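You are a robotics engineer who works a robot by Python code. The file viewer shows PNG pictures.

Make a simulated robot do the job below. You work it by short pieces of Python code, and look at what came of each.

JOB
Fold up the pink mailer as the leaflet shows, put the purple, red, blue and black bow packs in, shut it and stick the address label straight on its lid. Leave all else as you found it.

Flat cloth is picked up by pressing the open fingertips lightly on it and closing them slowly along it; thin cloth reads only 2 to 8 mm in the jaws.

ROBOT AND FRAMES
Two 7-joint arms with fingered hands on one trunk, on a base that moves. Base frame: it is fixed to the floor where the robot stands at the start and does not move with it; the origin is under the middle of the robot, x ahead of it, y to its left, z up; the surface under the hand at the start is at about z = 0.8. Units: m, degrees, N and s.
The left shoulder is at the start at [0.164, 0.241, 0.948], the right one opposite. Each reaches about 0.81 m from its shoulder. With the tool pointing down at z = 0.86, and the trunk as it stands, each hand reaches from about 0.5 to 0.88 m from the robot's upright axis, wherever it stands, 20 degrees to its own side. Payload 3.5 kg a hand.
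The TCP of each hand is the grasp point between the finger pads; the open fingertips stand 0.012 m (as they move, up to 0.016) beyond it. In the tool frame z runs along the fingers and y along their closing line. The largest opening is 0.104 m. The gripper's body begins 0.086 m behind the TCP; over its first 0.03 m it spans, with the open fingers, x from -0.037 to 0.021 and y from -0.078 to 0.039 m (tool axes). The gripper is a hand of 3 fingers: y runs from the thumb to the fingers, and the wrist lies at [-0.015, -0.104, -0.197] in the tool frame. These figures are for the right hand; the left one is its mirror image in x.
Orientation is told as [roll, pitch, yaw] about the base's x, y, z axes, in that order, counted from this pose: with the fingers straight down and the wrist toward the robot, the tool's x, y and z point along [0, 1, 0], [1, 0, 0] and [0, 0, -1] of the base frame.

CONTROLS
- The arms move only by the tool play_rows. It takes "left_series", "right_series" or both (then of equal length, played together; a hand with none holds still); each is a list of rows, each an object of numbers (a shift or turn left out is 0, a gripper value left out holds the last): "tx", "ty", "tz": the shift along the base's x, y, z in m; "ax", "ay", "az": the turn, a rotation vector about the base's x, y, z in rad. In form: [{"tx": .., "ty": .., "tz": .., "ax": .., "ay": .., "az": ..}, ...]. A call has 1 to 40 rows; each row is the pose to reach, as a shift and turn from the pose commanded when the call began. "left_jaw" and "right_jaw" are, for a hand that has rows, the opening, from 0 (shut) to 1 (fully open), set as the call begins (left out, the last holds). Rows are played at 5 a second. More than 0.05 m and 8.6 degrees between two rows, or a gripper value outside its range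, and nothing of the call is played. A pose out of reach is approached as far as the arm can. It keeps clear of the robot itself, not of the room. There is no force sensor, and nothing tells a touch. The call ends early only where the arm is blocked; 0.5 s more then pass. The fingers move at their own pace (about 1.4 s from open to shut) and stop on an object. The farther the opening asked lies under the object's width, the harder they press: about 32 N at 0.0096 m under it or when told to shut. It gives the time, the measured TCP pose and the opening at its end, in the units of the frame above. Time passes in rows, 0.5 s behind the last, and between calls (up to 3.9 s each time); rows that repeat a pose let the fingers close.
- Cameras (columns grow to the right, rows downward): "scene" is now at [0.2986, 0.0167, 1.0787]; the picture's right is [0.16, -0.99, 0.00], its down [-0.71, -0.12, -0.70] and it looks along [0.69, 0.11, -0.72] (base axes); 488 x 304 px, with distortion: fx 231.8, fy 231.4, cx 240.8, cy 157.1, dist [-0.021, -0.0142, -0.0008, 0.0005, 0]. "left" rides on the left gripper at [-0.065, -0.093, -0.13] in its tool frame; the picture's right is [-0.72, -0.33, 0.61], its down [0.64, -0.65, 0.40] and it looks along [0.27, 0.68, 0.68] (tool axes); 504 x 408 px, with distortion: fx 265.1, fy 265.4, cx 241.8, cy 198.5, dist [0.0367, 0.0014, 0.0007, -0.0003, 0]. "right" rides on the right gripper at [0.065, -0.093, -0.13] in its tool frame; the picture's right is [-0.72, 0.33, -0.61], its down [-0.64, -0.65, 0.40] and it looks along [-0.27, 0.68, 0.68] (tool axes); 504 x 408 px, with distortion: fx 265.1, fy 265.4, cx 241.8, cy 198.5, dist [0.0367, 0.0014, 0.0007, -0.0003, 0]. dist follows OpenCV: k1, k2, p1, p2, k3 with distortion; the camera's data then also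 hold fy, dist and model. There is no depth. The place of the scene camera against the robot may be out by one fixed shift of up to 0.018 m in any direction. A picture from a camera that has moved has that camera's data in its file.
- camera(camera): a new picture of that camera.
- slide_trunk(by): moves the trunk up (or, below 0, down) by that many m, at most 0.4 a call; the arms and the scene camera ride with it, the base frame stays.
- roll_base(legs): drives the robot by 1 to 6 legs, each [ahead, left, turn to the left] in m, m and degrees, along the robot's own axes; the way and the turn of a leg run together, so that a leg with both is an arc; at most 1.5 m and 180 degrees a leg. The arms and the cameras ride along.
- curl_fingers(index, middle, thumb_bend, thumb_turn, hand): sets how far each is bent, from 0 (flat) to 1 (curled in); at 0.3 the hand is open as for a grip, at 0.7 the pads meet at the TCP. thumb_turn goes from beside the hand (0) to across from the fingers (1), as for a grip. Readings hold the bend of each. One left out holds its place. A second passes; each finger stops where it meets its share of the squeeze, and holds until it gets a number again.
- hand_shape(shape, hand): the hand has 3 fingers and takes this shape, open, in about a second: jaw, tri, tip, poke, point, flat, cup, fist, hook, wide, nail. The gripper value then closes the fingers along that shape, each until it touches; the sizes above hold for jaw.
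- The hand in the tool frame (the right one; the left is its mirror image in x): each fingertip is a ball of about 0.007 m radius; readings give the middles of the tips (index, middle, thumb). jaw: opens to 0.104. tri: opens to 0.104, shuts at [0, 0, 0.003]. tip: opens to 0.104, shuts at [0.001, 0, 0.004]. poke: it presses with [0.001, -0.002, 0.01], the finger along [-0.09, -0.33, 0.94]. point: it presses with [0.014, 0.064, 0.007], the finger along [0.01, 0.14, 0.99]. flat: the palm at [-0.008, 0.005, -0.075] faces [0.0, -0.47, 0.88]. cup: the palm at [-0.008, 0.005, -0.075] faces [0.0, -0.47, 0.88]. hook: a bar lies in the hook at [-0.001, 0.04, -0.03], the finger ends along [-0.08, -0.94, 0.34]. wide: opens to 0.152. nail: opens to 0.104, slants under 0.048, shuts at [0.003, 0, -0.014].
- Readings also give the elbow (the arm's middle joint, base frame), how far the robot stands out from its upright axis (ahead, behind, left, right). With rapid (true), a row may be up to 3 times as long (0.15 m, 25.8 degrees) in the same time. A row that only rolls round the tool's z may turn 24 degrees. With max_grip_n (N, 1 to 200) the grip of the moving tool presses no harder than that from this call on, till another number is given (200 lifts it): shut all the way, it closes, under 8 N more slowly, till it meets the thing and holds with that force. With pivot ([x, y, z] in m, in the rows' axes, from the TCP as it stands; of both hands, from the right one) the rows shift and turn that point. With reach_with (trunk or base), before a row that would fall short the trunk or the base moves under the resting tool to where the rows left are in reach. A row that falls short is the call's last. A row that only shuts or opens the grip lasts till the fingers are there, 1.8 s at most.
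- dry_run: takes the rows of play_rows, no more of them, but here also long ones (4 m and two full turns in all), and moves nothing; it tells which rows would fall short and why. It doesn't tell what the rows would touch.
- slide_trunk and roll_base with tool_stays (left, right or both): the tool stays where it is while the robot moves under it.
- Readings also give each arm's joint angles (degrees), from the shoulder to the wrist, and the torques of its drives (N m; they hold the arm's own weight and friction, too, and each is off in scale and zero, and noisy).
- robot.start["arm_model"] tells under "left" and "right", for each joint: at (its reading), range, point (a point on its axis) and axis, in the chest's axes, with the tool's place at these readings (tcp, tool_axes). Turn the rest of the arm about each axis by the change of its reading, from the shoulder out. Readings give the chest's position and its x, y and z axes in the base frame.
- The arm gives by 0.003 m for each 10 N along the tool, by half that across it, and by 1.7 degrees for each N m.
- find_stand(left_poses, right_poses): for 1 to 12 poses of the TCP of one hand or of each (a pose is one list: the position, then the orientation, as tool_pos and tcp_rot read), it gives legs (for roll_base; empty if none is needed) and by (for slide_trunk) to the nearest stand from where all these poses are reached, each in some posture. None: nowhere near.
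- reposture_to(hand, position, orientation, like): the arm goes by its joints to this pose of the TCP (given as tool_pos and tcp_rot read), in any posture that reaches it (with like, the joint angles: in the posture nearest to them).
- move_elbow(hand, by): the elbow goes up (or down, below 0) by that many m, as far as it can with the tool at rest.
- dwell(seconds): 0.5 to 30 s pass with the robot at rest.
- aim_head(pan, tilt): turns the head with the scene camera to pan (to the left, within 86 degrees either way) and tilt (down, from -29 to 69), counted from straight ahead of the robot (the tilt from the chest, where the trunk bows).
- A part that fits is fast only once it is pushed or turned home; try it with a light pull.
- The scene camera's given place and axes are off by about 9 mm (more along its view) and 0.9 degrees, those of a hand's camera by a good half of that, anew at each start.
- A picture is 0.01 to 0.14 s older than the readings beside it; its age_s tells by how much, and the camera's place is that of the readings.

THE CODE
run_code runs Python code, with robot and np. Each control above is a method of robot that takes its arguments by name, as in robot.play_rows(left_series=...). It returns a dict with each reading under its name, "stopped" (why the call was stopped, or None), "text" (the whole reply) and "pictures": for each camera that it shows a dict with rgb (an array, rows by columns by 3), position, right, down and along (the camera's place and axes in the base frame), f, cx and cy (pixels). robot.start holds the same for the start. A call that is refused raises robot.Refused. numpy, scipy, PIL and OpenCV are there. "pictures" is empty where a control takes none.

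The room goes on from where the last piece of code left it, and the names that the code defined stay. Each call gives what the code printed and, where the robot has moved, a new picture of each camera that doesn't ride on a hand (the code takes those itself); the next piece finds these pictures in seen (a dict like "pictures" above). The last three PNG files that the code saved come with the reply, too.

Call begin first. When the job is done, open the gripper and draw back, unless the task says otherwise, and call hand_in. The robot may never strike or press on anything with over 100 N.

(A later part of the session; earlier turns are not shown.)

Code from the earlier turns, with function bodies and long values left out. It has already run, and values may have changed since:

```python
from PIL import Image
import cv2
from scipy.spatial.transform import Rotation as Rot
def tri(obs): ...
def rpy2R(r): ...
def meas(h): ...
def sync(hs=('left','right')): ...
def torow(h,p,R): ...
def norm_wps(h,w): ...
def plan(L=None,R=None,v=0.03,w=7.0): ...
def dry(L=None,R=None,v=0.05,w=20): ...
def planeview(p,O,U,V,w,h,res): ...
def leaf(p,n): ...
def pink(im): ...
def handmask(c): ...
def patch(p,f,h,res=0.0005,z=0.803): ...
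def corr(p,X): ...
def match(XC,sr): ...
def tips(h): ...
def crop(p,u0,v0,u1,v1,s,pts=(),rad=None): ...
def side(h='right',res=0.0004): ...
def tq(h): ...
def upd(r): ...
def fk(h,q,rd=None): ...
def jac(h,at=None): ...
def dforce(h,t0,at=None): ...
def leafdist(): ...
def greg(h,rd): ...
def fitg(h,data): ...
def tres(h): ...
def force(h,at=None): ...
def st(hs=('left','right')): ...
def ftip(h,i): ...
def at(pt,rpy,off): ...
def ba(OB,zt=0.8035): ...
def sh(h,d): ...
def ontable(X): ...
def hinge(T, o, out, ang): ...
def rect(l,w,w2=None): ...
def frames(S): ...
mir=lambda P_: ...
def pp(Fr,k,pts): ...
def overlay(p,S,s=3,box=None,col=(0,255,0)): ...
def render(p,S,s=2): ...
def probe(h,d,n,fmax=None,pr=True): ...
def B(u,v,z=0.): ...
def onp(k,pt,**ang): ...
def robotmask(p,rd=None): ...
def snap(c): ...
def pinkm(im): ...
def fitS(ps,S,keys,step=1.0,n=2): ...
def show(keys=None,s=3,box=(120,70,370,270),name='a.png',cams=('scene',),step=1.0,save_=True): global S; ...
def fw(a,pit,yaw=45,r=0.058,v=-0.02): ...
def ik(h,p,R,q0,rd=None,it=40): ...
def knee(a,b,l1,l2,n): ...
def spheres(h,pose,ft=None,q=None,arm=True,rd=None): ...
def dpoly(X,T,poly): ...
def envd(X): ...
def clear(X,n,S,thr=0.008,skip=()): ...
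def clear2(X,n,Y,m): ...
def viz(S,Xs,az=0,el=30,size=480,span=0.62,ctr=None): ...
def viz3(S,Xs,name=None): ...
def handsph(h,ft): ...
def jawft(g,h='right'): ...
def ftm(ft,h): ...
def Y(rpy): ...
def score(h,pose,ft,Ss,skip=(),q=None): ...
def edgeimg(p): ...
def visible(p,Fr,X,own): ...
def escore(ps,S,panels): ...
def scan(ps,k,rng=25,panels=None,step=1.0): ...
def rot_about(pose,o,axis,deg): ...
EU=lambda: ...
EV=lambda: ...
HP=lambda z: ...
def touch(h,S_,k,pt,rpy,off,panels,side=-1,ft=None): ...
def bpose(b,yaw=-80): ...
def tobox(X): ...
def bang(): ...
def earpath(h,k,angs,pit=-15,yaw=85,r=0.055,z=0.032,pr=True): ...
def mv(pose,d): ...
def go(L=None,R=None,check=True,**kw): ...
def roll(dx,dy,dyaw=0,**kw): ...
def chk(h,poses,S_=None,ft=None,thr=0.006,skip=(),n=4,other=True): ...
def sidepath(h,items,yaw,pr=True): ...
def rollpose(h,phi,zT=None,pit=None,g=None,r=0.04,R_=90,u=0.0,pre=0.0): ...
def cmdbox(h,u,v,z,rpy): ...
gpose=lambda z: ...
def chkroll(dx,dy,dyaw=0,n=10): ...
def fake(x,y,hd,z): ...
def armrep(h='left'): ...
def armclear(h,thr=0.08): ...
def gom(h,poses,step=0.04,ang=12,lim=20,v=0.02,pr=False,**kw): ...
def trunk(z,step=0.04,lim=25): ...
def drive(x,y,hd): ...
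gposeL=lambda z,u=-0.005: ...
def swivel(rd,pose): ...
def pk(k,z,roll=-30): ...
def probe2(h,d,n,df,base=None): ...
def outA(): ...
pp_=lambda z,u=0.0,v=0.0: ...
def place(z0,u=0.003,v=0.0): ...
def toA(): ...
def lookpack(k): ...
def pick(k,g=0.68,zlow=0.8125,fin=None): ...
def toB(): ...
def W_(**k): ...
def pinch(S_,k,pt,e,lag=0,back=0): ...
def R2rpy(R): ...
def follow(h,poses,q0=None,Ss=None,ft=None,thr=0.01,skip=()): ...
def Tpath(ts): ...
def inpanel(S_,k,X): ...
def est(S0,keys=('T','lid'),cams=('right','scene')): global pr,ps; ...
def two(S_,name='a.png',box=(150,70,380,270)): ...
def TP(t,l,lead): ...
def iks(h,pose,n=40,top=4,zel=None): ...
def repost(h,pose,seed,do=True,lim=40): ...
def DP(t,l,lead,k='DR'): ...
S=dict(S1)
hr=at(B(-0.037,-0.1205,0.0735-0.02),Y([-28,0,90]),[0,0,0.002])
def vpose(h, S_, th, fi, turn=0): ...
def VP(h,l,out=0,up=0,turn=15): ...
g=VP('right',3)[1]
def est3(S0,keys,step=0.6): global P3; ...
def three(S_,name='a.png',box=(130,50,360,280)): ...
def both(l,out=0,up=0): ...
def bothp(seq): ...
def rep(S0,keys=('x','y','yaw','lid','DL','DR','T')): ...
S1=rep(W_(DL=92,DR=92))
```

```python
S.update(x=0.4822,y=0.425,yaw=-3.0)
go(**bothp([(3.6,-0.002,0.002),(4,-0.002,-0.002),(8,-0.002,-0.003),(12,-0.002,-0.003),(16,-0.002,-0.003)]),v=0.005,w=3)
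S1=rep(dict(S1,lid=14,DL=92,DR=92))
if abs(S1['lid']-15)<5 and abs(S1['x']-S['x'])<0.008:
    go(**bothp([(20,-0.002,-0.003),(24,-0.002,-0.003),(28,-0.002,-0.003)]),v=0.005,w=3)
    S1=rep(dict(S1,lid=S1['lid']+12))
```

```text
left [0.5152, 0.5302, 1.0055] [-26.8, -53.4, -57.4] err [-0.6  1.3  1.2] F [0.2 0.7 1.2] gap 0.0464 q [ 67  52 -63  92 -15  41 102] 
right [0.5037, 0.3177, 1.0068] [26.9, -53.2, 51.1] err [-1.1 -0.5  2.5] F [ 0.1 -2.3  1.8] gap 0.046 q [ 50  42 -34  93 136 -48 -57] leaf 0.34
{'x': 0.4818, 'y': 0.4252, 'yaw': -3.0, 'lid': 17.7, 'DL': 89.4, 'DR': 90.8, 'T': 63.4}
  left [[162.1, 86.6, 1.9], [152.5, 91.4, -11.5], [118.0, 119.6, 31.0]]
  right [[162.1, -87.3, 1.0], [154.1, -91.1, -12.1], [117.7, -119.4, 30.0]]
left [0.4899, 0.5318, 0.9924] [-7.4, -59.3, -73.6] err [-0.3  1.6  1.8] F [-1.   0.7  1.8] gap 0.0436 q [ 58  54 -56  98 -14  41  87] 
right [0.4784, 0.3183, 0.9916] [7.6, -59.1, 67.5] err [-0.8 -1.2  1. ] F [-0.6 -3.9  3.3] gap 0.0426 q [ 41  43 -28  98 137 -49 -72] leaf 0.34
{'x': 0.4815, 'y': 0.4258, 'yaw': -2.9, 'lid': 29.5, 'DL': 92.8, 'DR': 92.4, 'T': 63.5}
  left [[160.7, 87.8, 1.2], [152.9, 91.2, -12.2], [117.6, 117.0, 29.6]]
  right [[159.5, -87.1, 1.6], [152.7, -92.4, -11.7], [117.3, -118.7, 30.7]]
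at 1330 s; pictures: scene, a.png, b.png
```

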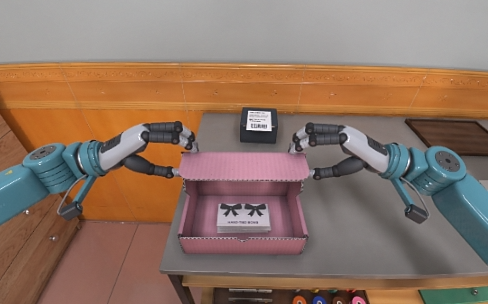

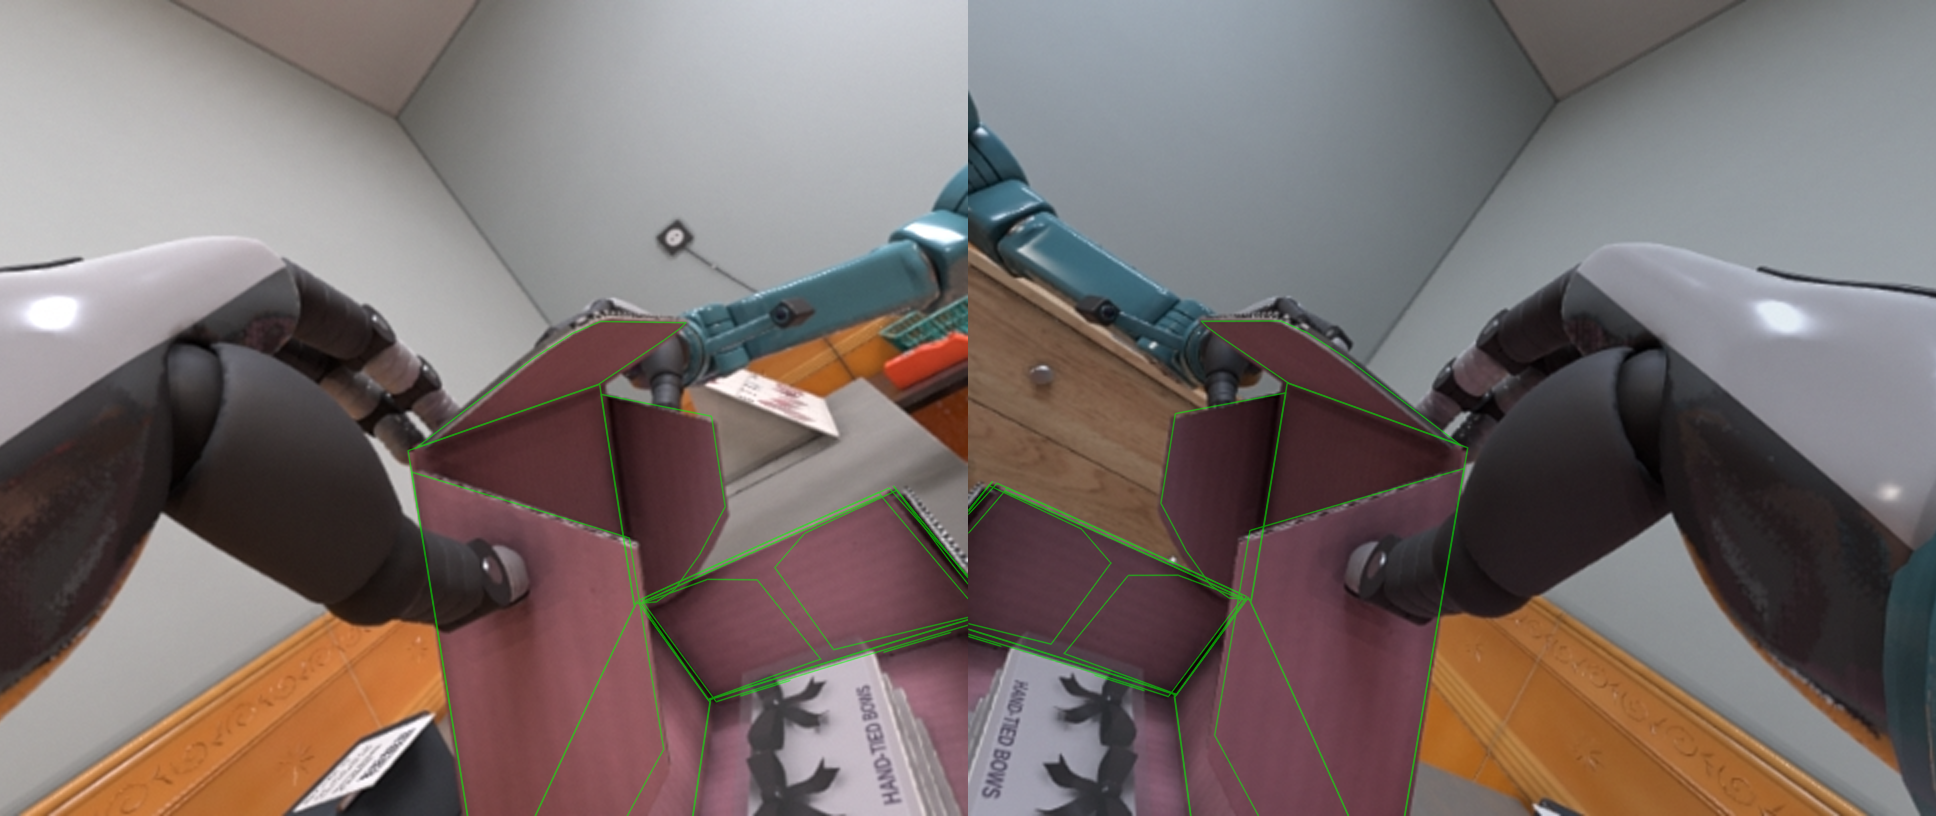

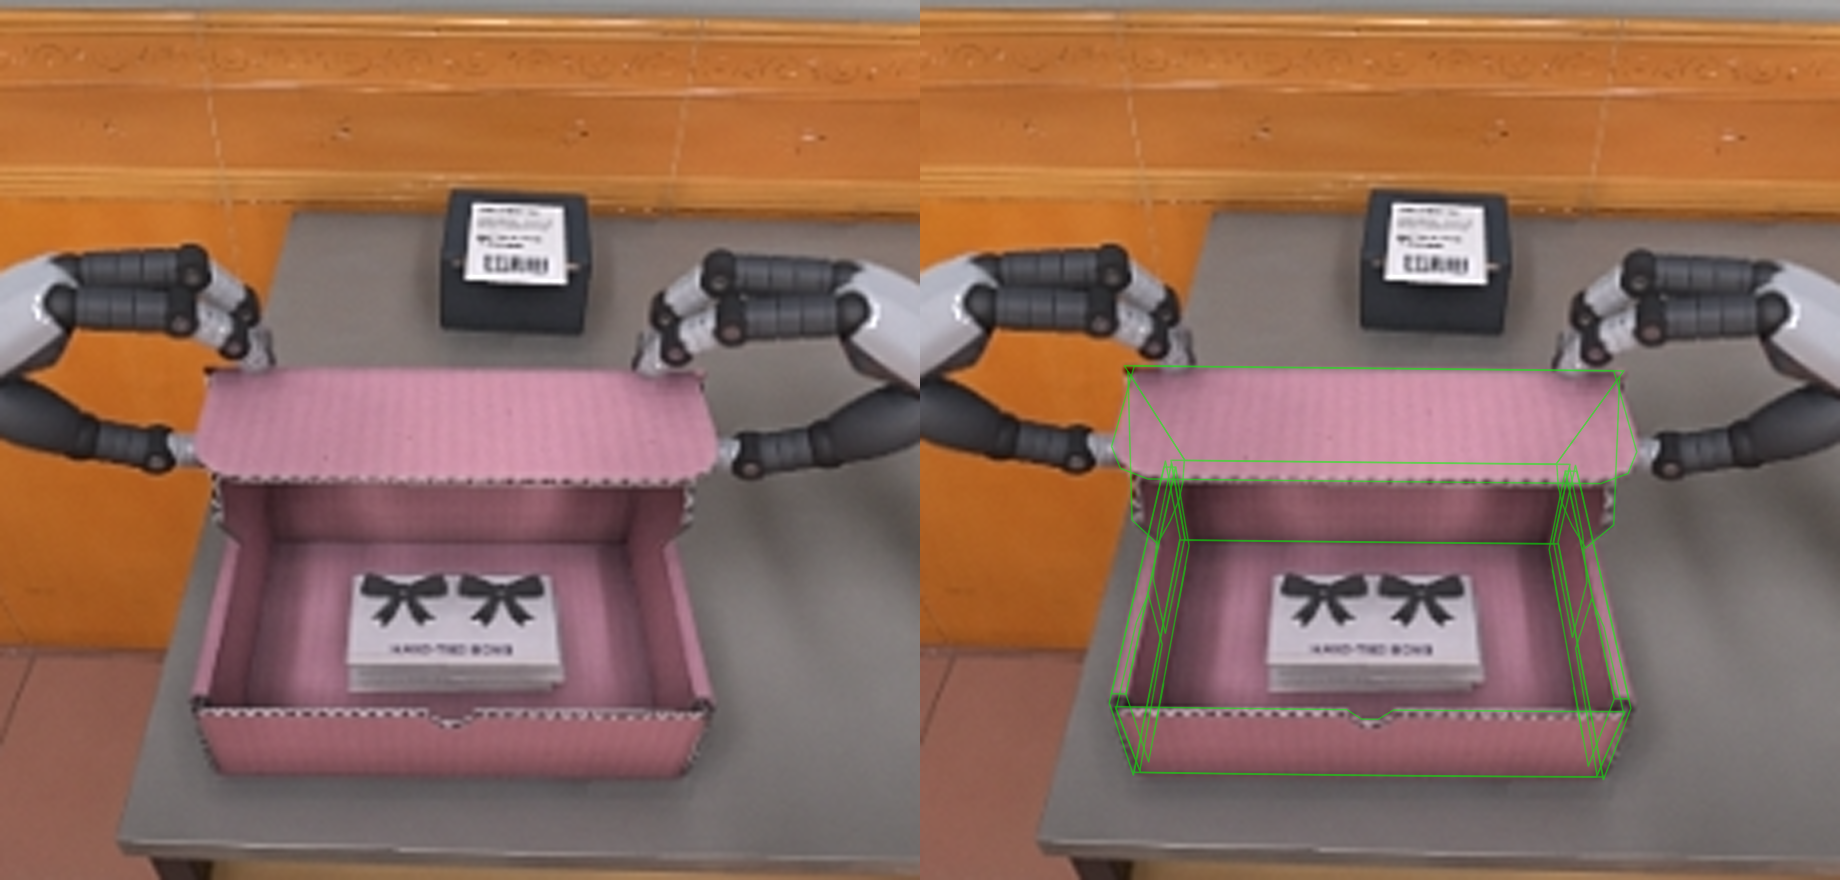

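```python
go(**bothp([(l,-0.0015,-0.003) for l in(32,36,40,44,48)]),v=0.005,w=3)
S1=rep(dict(S1,lid=49))
print(armclear('left'),armclear('right'))
if abs(S1['lid']-49)<5 and abs(S1['x']-S['x'])<0.008:
    go(**bothp([(l,-0.0015,-0.003) for l in(52,56,60,63)]),v=0.005,w=3)
    S1=rep(dict(S1,lid=64))
```

```text
left [0.4568, 0.5341, 0.958] [32.2, -60.1, -107.8] err [1.1 1.6 1.1] F [-1.   1.   2.2] gap 0.0454 q [ 43  54 -47 102 -14  45  61] 
right [0.446, 0.3202, 0.9577] [-33.2, -59.9, 102.8] err [ 1.4 -0.6  0.8] F [-0.6 -1.8  2. ] gap 0.0438 q [ 28  39 -20 102 137 -54 -98] leaf 0.36
{'x': 0.4807, 'y': 0.4231, 'yaw': -3.1, 'lid': 46.1, 'DL': 78.9, 'DR': 83.1, 'T': 69.5}
  left [[157.9, 91.0, 9.4], [150.9, 94.5, -4.5], [113.5, 121.2, 35.7]]
  right [[157.8, -85.6, 9.3], [150.8, -89.5, -5.0], [113.2, -116.5, 35.1]]
{} {}
left [0.4398, 0.5351, 0.9255] [56.9, -53.1, -128.8] err [1.3 1.7 0.6] F [-0.7  1.1  1.3] gap 0.0451 q [ 34  51 -42 100 -17  52  42] 
right [0.4271, 0.3216, 0.9262] [-57.4, -53.2, 123.1] err [-0.3 -0.1  1.3] F [-0.1 -2.   1.7] gap 0.045 q [  21   35  -16  101  136  -61 -118] leaf 0.36
{'x': 0.4797, 'y': 0.4228, 'yaw': -3.0, 'lid': 57.4, 'DL': 78.2, 'DR': 66.7, 'T': 75.7}
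  left [[155.0, 91.4, 19.7], [148.9, 94.8, 5.4], [108.4, 122.1, 42.6]]
  right [[156.0, -85.2, 20.4], [151.0, -88.7, 5.2], [111.1, -115.7, 43.0]]
at 1335 s; pictures: scene, a.png, b.png
```

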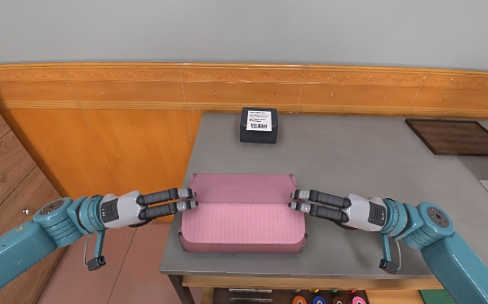

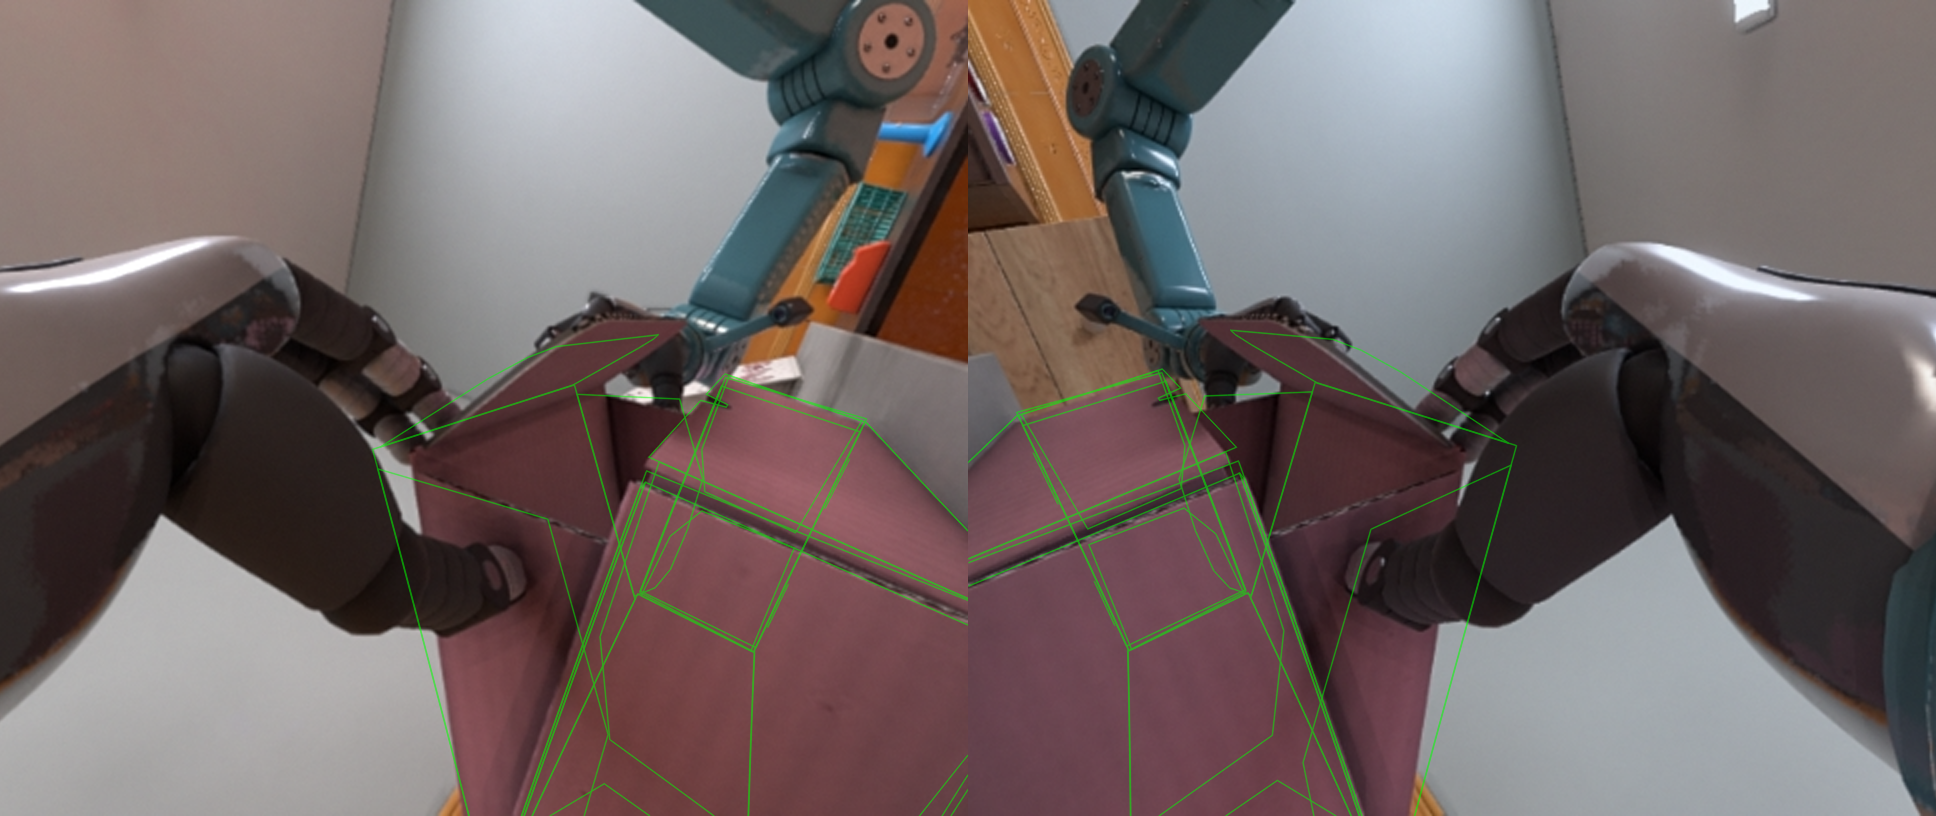

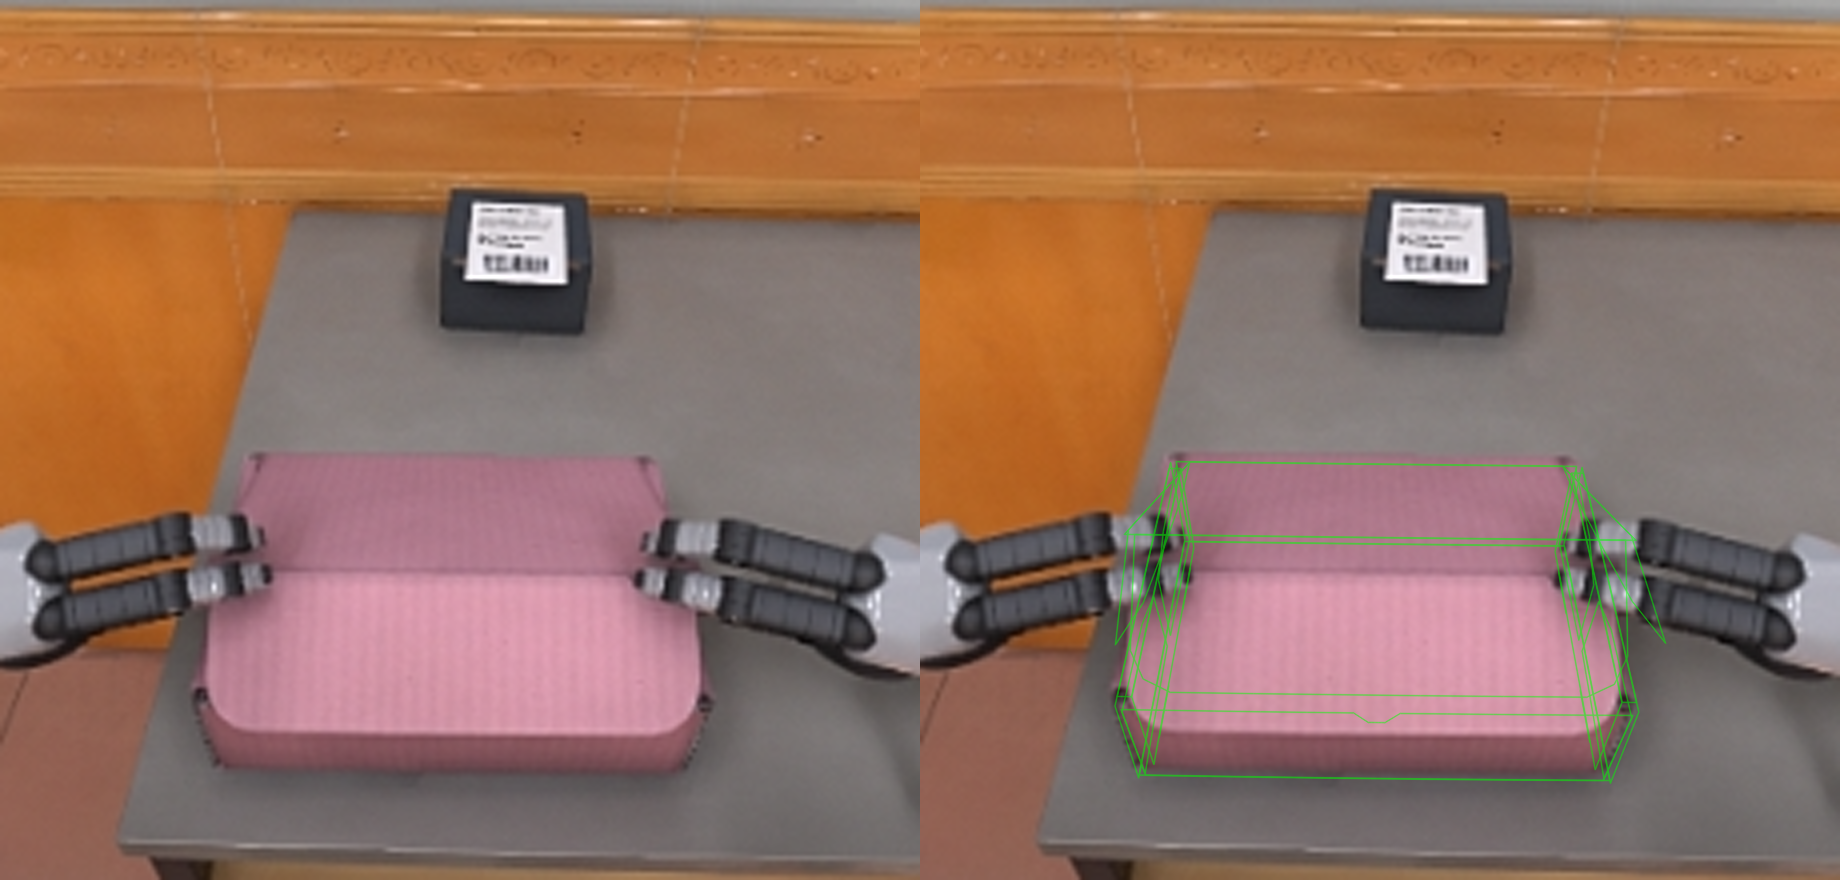

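```python
go(**bothp([(63,0.006,-0.002),(58,0.007,0.0),(52,0.007,0.003),(46,0.008,0.006),(42,0.02,0.012),(42,0.06,0.02)]),v=0.006,w=3)
S1=W_(lid=45,DL=87,DR=87,T=63)
S1=rep(S1,keys=('lid','T'))
```

```text
left [0.4675, 0.5935, 0.9926] [20.6, -61.1, -98.1] err [ 1.1 -0.1  1.4] F [ 0.3 -1.8  0.2] gap 0.0451 q [ 46  62 -45  99 -10  52  70] 
right [0.4512, 0.2592, 0.9916] [-21.1, -61.1, 92.3] err [2.4 0.2 0.4] F [ 0.3 -0.4 -0.2] gap 0.0458 q [ 30  47 -16 100 144 -59 -90] leaf 0.32
{'lid': 52.3, 'T': 63.4}
  left [[173.4, 149.0, -40.6], [163.7, 152.4, -52.7], [135.8, 179.2, -5.0]]
  right [[171.3, -148.6, -39.9], [162.4, -152.1, -53.2], [134.2, -179.0, -5.9]]
at 1340 s; pictures: scene, a.png, b.png
```

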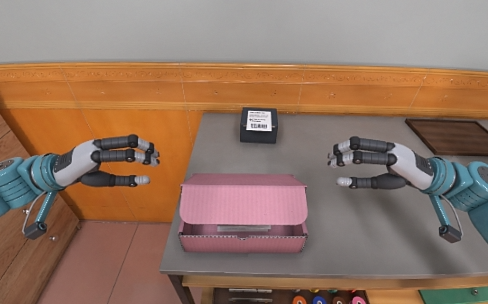

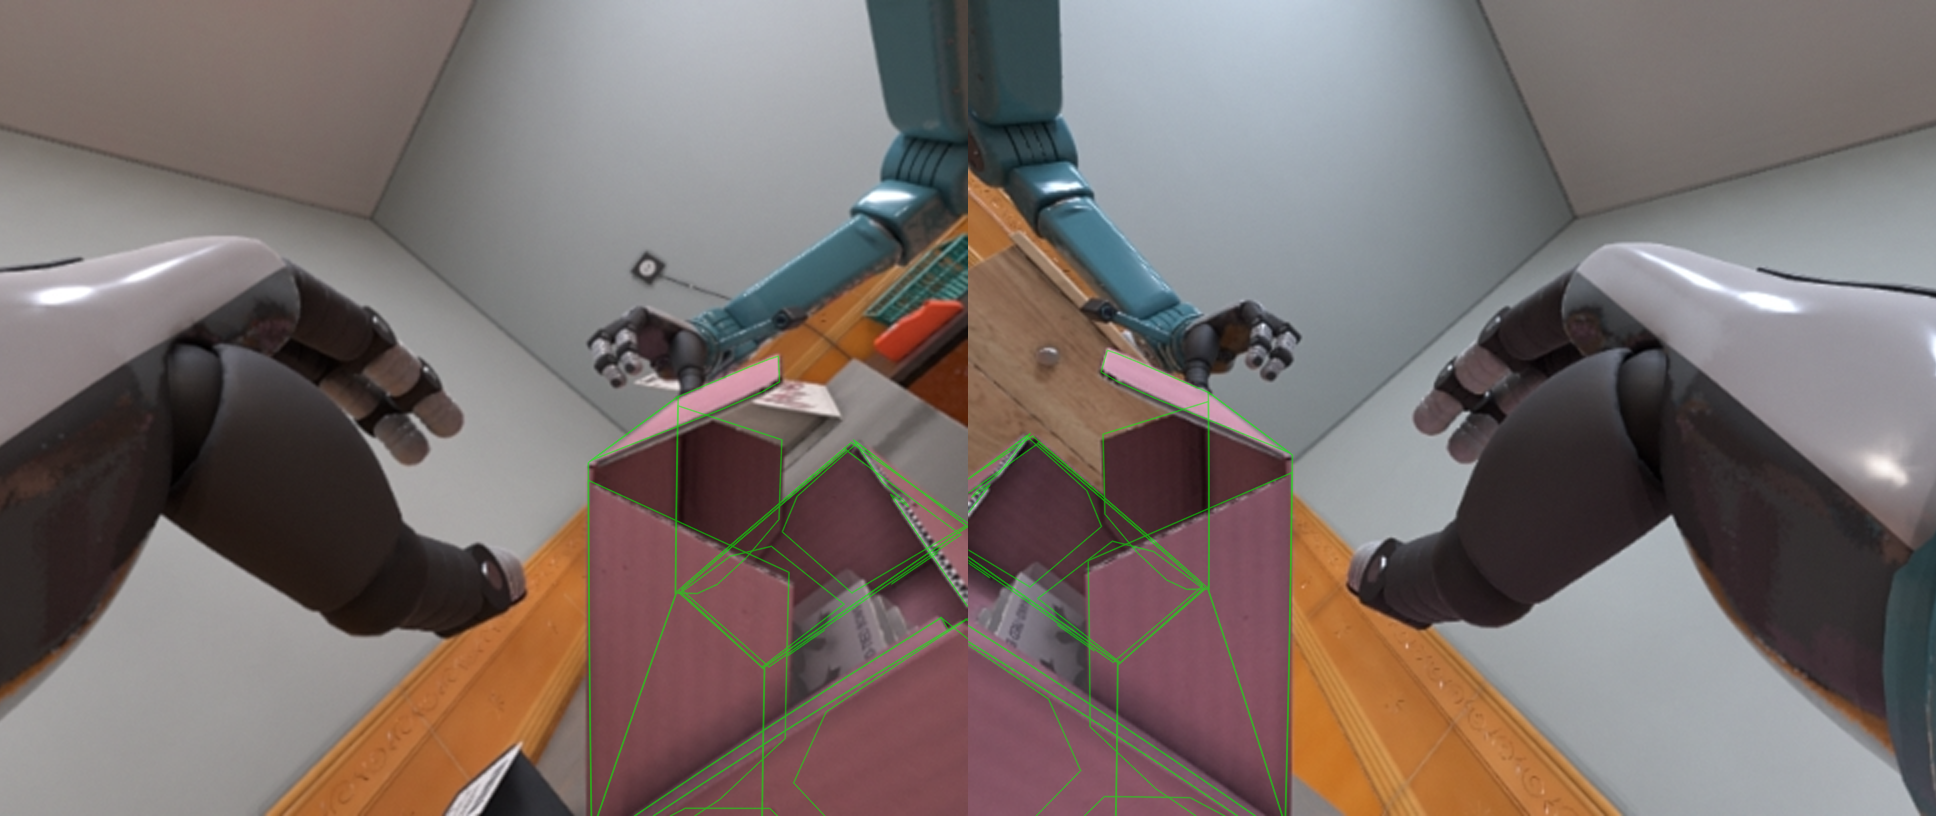

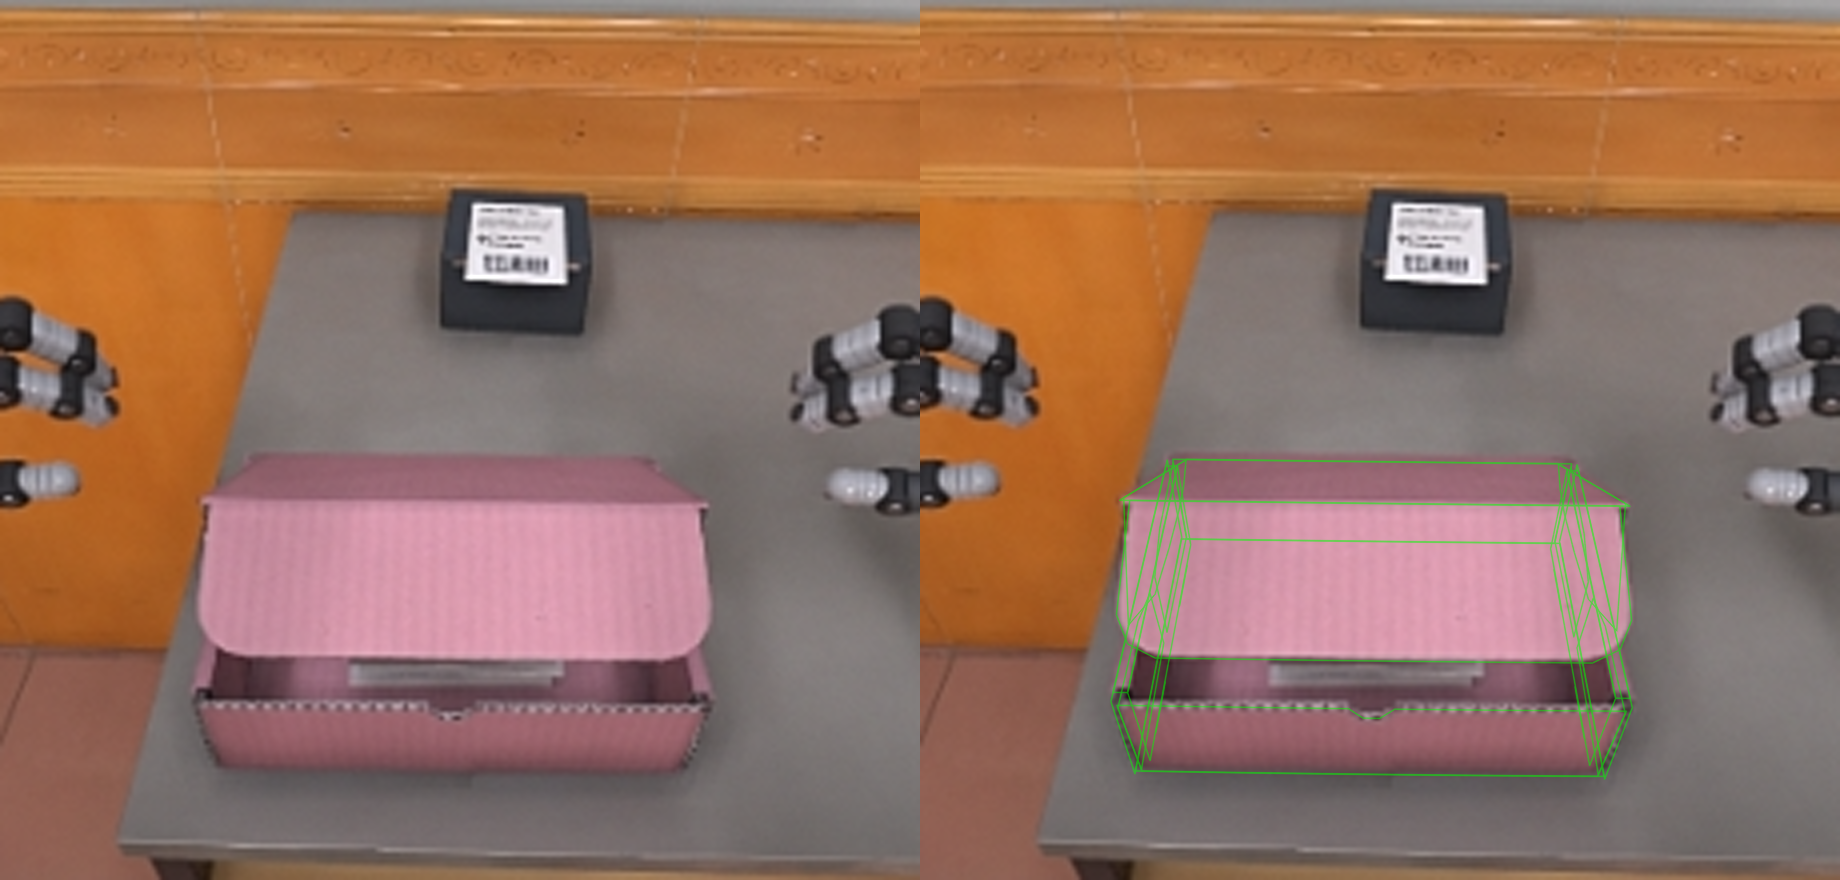

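```python
S.update(x=0.484,y=0.425,yaw=-3.0,lid=52.3,T=63.4,DL=87,DR=87,F=86.5)
def CP(l,T,r=0.042,d=0.06,pen=0.001,up=0.0,v=0.0,roll=8,rt=0.010):
    t=np.radians(T); M=frames(W_(lid=l))['lid']
    th=np.array([0.154+r*np.cos(t)+rt*np.sin(t),v,r*np.sin(t)-rt*np.cos(t)]); fi=np.array([0.154-d,v,-0.0085+pen])
    Tw=M[:3,:3]@th+M[:3,3]; Fw=M[:3,:3]@fi+M[:3,3]
    y=Fw-Tw; D=np.linalg.norm(y); y/=D; z=np.array([0,0,-1.]); z-=y*(y@z); z/=np.linalg.norm(z); z=Rot.from_rotvec(y*np.radians(roll)).apply(z)
    R=np.c_[np.cross(y,z),y,z]
    return ((Tw+Fw)/2-R@[-0.001,0,0.003]+[0,0,up],R),(D/2-0.007)/0.052
for l,T in((52,60),(57,70),(58,90),(58,103),(70,103)):
    pose,g=CP(l,T); print(l,T,round(g,2),end=' ')
    X=follow('right',[pose],q0=[50,50,-30,100,60,-70,30],Ss=[W_(lid=l,T=T)],ft=jawft(g),thr=0.012)
    print('    ',clear2(*spheres('right',pose,jawft(g),q=[50,50,-30,100,60,-70,30])[:2],*spheres('left',meas('left'))[:2]))
pose,g=CP(52,58,up=0.05)
wp=[(B(-0.04,-0.2,0.22),Y([10,-30,45])),(B(-0.04,-0.12,0.24),Y([10,-5,10])),pose]
follow('right',[(w[0],rpy2R(w[1]) if np.shape(w[1])==(3,) else w[1]) for w in wp],ft=jawft(g),thr=0.03)
print(g,dry(R=wp+[CP(58,103)[0],CP(70,103)[0]],v=0.15,w=25)[:300])
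```

```text
52 60 0.81 [0.45  0.427 0.957] [ 8.  15.6 -3. ] q [  74    9  -52  105   45 -114   72] e0.0 {'midtip/lid': -3, 'idxtip/lid': -1, 'thtip/T': 1}
     (117, 'cam', 'idx')
57 70 0.77 [0.445 0.428 0.943] [ 8.   6.5 -3. ] q [  69   10  -54  114   35 -113   73] e0.0 {'midtip/lid': -3, 'idxtip/lid': -1, 'thtip/T': 1}
     (118, 'cam', 'idx')
58 90 0.69 [0.447 0.428 0.934] [ 8.  -2.3 -3. ] q [  65   11  -57  120   23 -111   72] e0.0 {'midtip/lid': -3, 'idxtip/lid': -1, 'thtip/T': 1}
     (123, 'cam', 'idx')
58 103 0.62 [0.451 0.427 0.931] [ 8. -7. -3.] q [  63   12  -59  122   17 -109   71] e0.1 {'midtip/lid': -3, 'idxtip/lid': -1, 'thtip/T': 1}
     (127, 'cam', 'idx')
70 103 0.62 [0.442 0.428 0.906] [  8. -19.  -3.] q [  52   14  -65  127   -5 -103   68] e0.0 {'thtip/F': 10, 'midtip/lid': -3, 'idxtip/lid': -1, 'thtip/T': 1}
     (132, 'palm', 'idxtip')
[0.434 0.227 1.022] [ 10. -30.  42.] q [ 40  74 -22 126 100 -39  -8] e0.4 {}
[0.438 0.307 1.042] [10. -5.  7.] q [  76   36  -41  131   57 -104   63] e0.4 {}
[0.45  0.427 1.007] [ 8.  16.4 -3. ] q [  86   10  -55  102   58 -113   77] e0.1 {}
0.8106059359575422 every row is in reach
at 1340 s; pictures: scene
```

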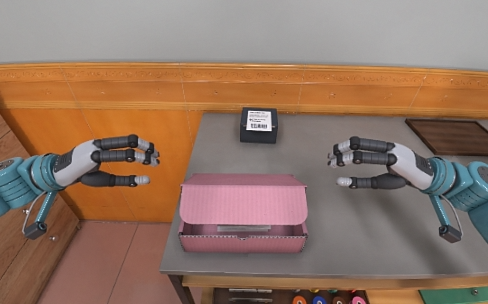

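```python
r=upd(robot.roll_base(legs=[[-0.07,0,0]],tool_stays='both')); sync(); print(r['stopped'],r['robot x, y, heading']); st()
CP0=CP
CPx=lambda l,T,**k: CP0(l,T,**dict(dict(roll=12,pen=-0.001),**k))
pose,g=CPx(52,56,up=0.05)
gom('right',[(B(-0.04,-0.2,0.22),Y([10,-30,45])),(B(-0.04,-0.12,0.24),Y([10,-5,10])),pose],rj=g)
gom('right',[CPx(52,56,up=0.012)[0]])
def rep2(S0,keys=('x','lid','T')):
    S1=est3(S0,keys); print({k:S1[k] for k in keys},np.round(inpanel(S1,'lid',tips('right'))*1000,1).tolist(),'thumb in T',np.round(inpanel(S1,'T',tips('right')[2])*1000,1))
    Image.fromarray(np.hstack([overlay(P3[0],S1,3,(230,130,504,408)),overlay(P3[2],S1,2)])[:816] if False else np.hstack([overlay(P3[0],S1,3,(230,136,504,408)),overlay(P3[2],S1,2)])).save('a.png')
    return S1
S1=rep2(S,('x','y','yaw','lid','T'))
```

```text
None [-0.0974, 0.4527, -3.1]
left [0.4671, 0.5937, 0.9917] [20.8, -61.2, -98.2] err [0. 0. 0.] F [-0.7 -0.5  0. ] gap 0.0451 q [ 58  50 -49  80 -15  60  74] 
right [0.4502, 0.2596, 0.9922] [-21.2, -61.1, 92.7] err [0. 0. 0.] F [-0.1 -0.1  0.2] gap 0.0458 q [ 45  38 -21  80 139 -66 -90] leaf 0.32
right [0.4495, 0.4258, 1.0082] [11.6, 16.1, -3.2] err [-1.3 -1.3 -0.7] F [-0.  -0.2 -0.4] gap 0.0847 q [ 94  14 -65  87  65 -96  71] leaf 0.49
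  elbow [0.2703, 0.149, 1.1175] {}
right [0.4499, 0.4271, 0.97] [11.7, 16.0, -3.1] err [-0.9  0.  -0.9] F [ 0.2  0.2 -0.4] gap 0.0847 q [ 90  15 -67  88  62 -92  72] leaf 0.48
  elbow [0.2679, 0.1435, 1.0912] {}
{'x': 0.4836, 'y': 0.4241, 'yaw': -3.4, 'lid': 52.4, 'T': 58.2} [[101.0, 7.5, -18.8], [99.7, -8.7, -15.8], [194.0, 1.8, 20.0]] thumb in T [ 38.1   1.8 -23.5]
at 1352 s; pictures: scene, a.png
```

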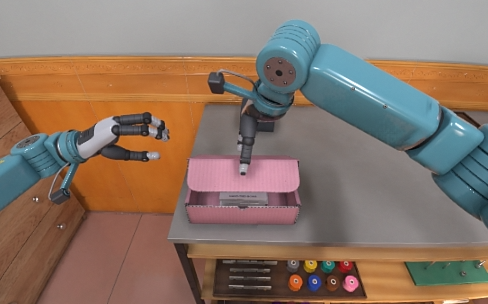

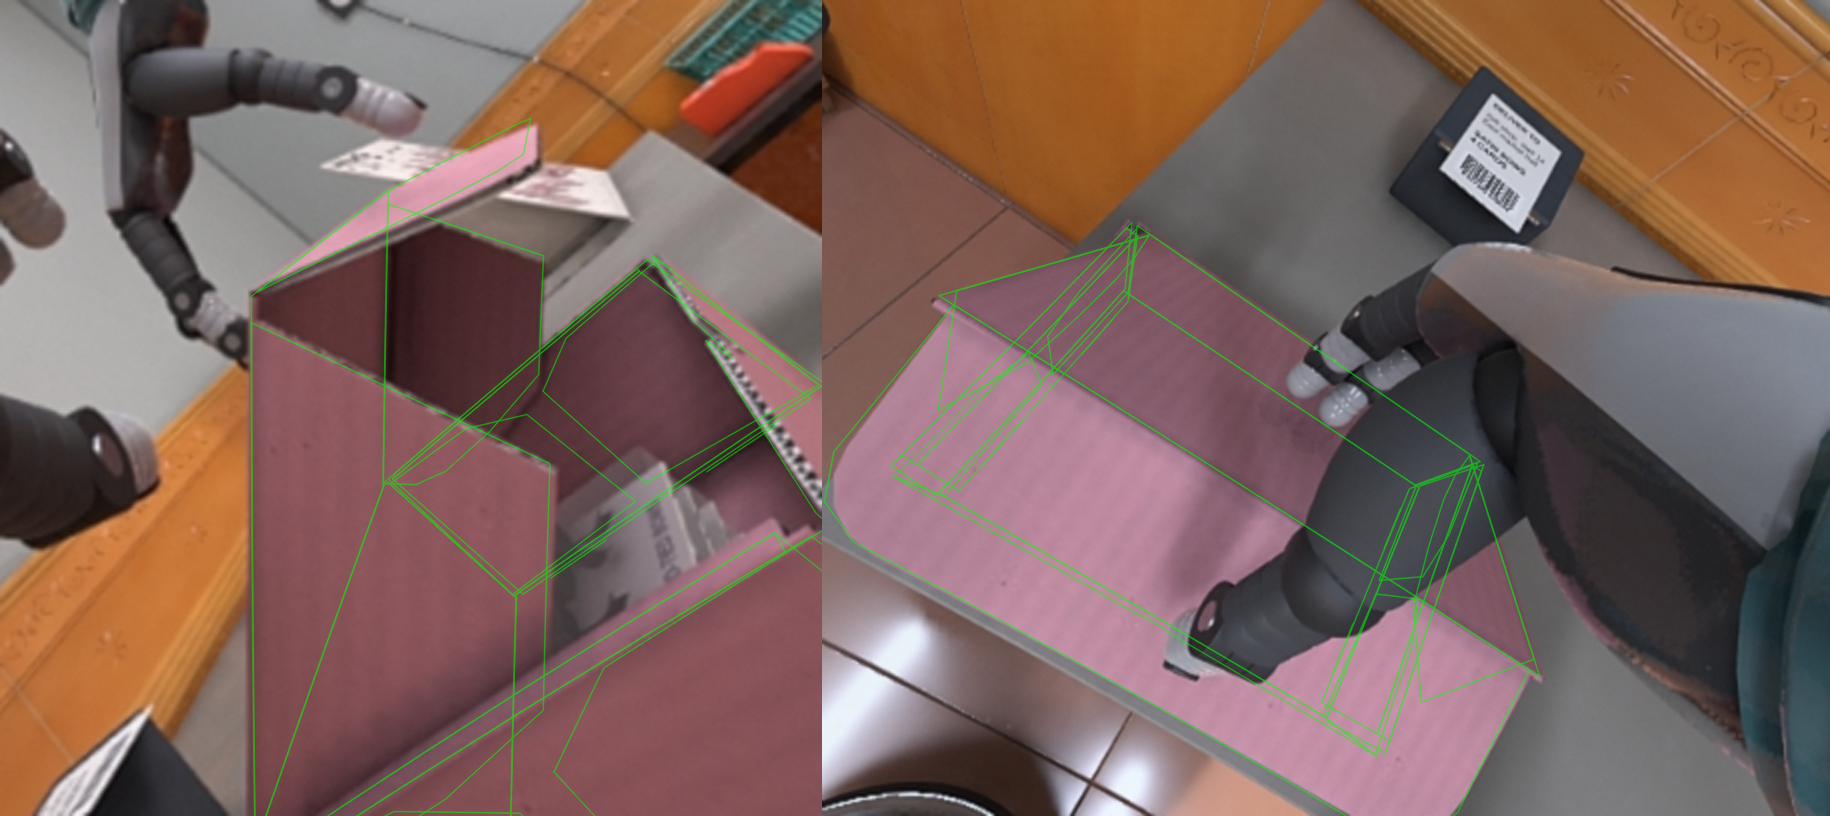

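```python
def stepCP(l,T,**k):
    pose,g=CPx(l,T,**k)
    kw={} if abs(g-stepCP.g)<0.03 else dict(rj=float(g))
    if kw: stepCP.g=g
    go(R=pose,v=0.006,w=3,quiet=True,check=False,**kw)
stepCP.g=g
for l,T in((54,58),(56,68),(57,77),(58,85)):
    stepCP(l,T)
st(['right'])
S1=rep2(W_(lid=58,T=83))
if abs(S1['x']-S['x'])<0.005:
    for l,T in((59,92),(60,98),(60,104)): stepCP(l,T)
    st(['right']); S1=rep2(W_(lid=60,T=100))
```

```text
right [0.4459, 0.4265, 0.9359] [12.0, -1.3, -3.1] err [-0.6 -0.8 -0.8] F [-1.   0.5  1.8] gap 0.0721 q [ 85  21 -74 106  42 -86  83] leaf 0.45
{'x': 0.4847, 'lid': 58.8, 'T': 73.2} [[98.1, 5.2, -7.7], [92.6, -10.4, -7.2], [168.9, 1.3, 39.6]] thumb in T [42.2  1.3 -2.8]
right [0.4476, 0.4268, 0.9279] [12.0, -10.4, -3.0] err [-1.9 -0.4  0. ] F [-0.9  0.2  2. ] gap 0.0638 q [ 83  22 -78 112  30 -85  87] leaf 0.45
{'x': 0.498, 'lid': 63.1, 'T': 72.2} [[109.6, 6.0, -5.8], [103.4, -10.3, -7.2], [171.2, -0.4, 41.8]] thumb in T [45.1 -0.4 -3.6]
at 1359 s; pictures: scene, a.png
```

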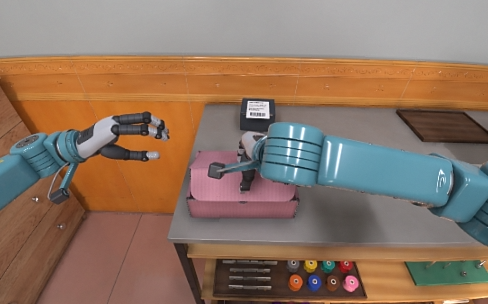

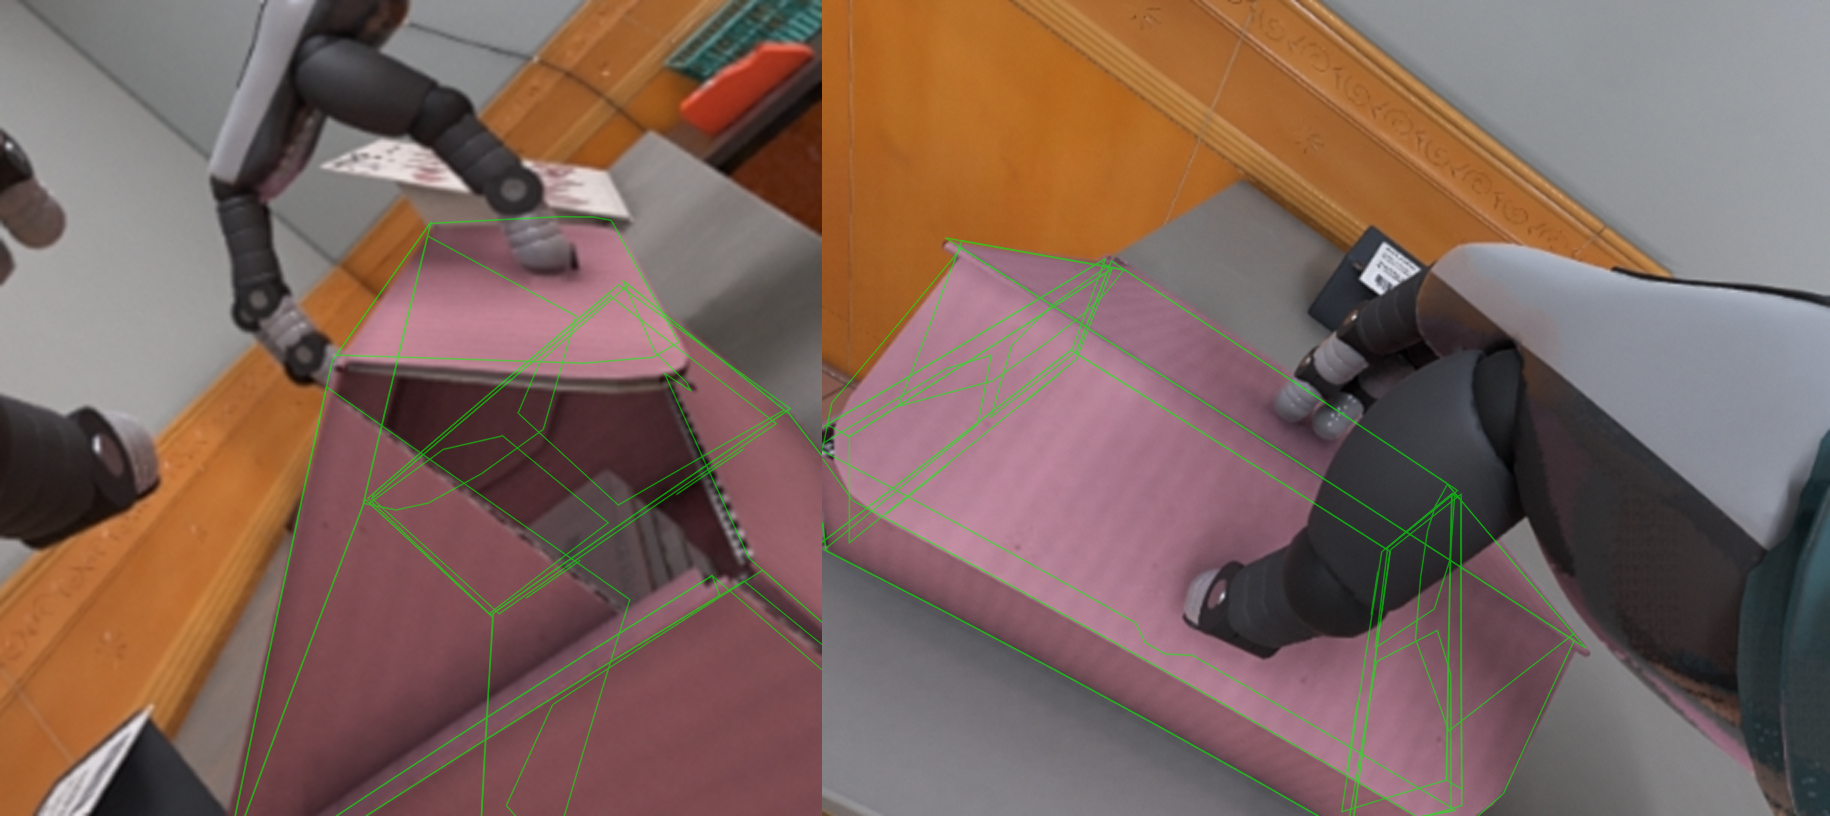

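```python
S.update(x=0.498,lid=58,T=63)
go(R=(None,None),rj=0.85,hold=2,check=False,quiet=True)
go(R=sh('right',[-0.005,0,0.05]),v=0.01)
S1=rep2(W_(lid=54),('x','y','yaw','lid','T'))
S.update({k:S1[k] for k in('x','y','yaw','lid')})
def BL_(du=0,dz=0,v=0.06,yaw=-52):
    return at(B(0.0825+0.0075+du,v,0.048+dz),Y([0,0,yaw]),jawft(1.0,'left')[0])
wp=[(B(0.0,0.24,0.2),rpy2R(Y([0,-30,-70]))),BL_(0.012,0.09),BL_(0.012,0.0),BL_()]
Xs=follow('left',wp,ft=jawft(1.0,'left'),thr=0.025)
print(dry(L=wp,v=0.15,w=25)[:300])
for l,T in((55,62),(60,103),(70,103)):
    pose,g=CPx(l,T,v=0.045); Xr,nr,q,e=spheres('right',pose,jawft(g)); print(np.round(q),clear2(Xr,nr,*spheres('left',wp[-1],jawft(1.0,'left'))[:2]))
viz3(W_(lid=70,T=103),[Xs[-1],Xr],'b.png');
```

```text
right [0.4441, 0.4282, 0.9766] [12.0, -10.5, -3.0] err [-0.4  1.  -1.3] F [ 0.6  0.7 -0.7] gap 0.0884 q [ 88  22 -74 113  36 -89  86] leaf 0.45
{'x': 0.504, 'y': 0.4232, 'yaw': -3.6, 'lid': 57.5, 'T': 62.4} [[135.0, 8.6, -39.6], [132.1, -7.7, -37.5], [208.8, 1.9, 31.8]] thumb in T [ 53.6   1.9 -33.9]
[0.519 0.663 1.002] [ -0.  -30.  -73.6] q [ 79  51 -55  71 -51  66 115] e0.1 {}
[0.581 0.529 0.944] [  0.    0.  -55.6] q [ 93  21 -71  56 -91  64 157] e0.0 {}
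[0.581 0.529 0.854] [  0.    0.  -55.6] q [ 85  20 -74  52 -92  55 152] e0.4 {'midtip/B': 22, 'idxtip/B': 10, 'mid/B': 23, 'idx/B': 13, 'thtip/BL': 19, 'th/L': 20, 'thtip/L': 14, 'th/L1': 20, 'thtip/L1': 14, 'th/L2': 24, 'thtip/L2': 21, 'th/lid': 12, 'cam/lid': 25, 'idxtip/lid': 10, 'midtip/lid': 22, 'thtip/lid': 19, 'idx/lid': 13, 'mid/lid': 23, 'th/DL': 12, 'thtip/DL': 18}
[0.569 0.53  0.854] [  0.    0.  -55.6] q [ 85  23 -75  58 -93  55 156] e0.0 {'midtip/B': 10, 'idxtip/B': -2, 'mid/B': 12, 'idx/B': 4, 'thtip/BL': 20, 'th/L': 20, 'thtip/L': 14, 'th/L1': 20, 'thtip/L1': 14, 'th/L2': 24, 'thtip/L2': 21, 'th/lid': 9, 'idxtip/lid': -2, 'midtip/lid': 10, 'thtip/lid': 20, 'idx/lid': 4, 'mid/lid': 12, 'th/DL': 9, 'thtip/DL': 18}
every row is in reach
[ 91.   9. -72.  83.  56. -86.  75.] (40, 'idxtip', 'palm')
[ 85.  13. -80. 100.  30. -83.  87.] (45, 'idxtip', 'palm')
[ 81.  14. -86. 105.  14. -83.  94.] (55, 'idxtip', 'palm')
at 1361 s; pictures: scene, a.png, b.png
```

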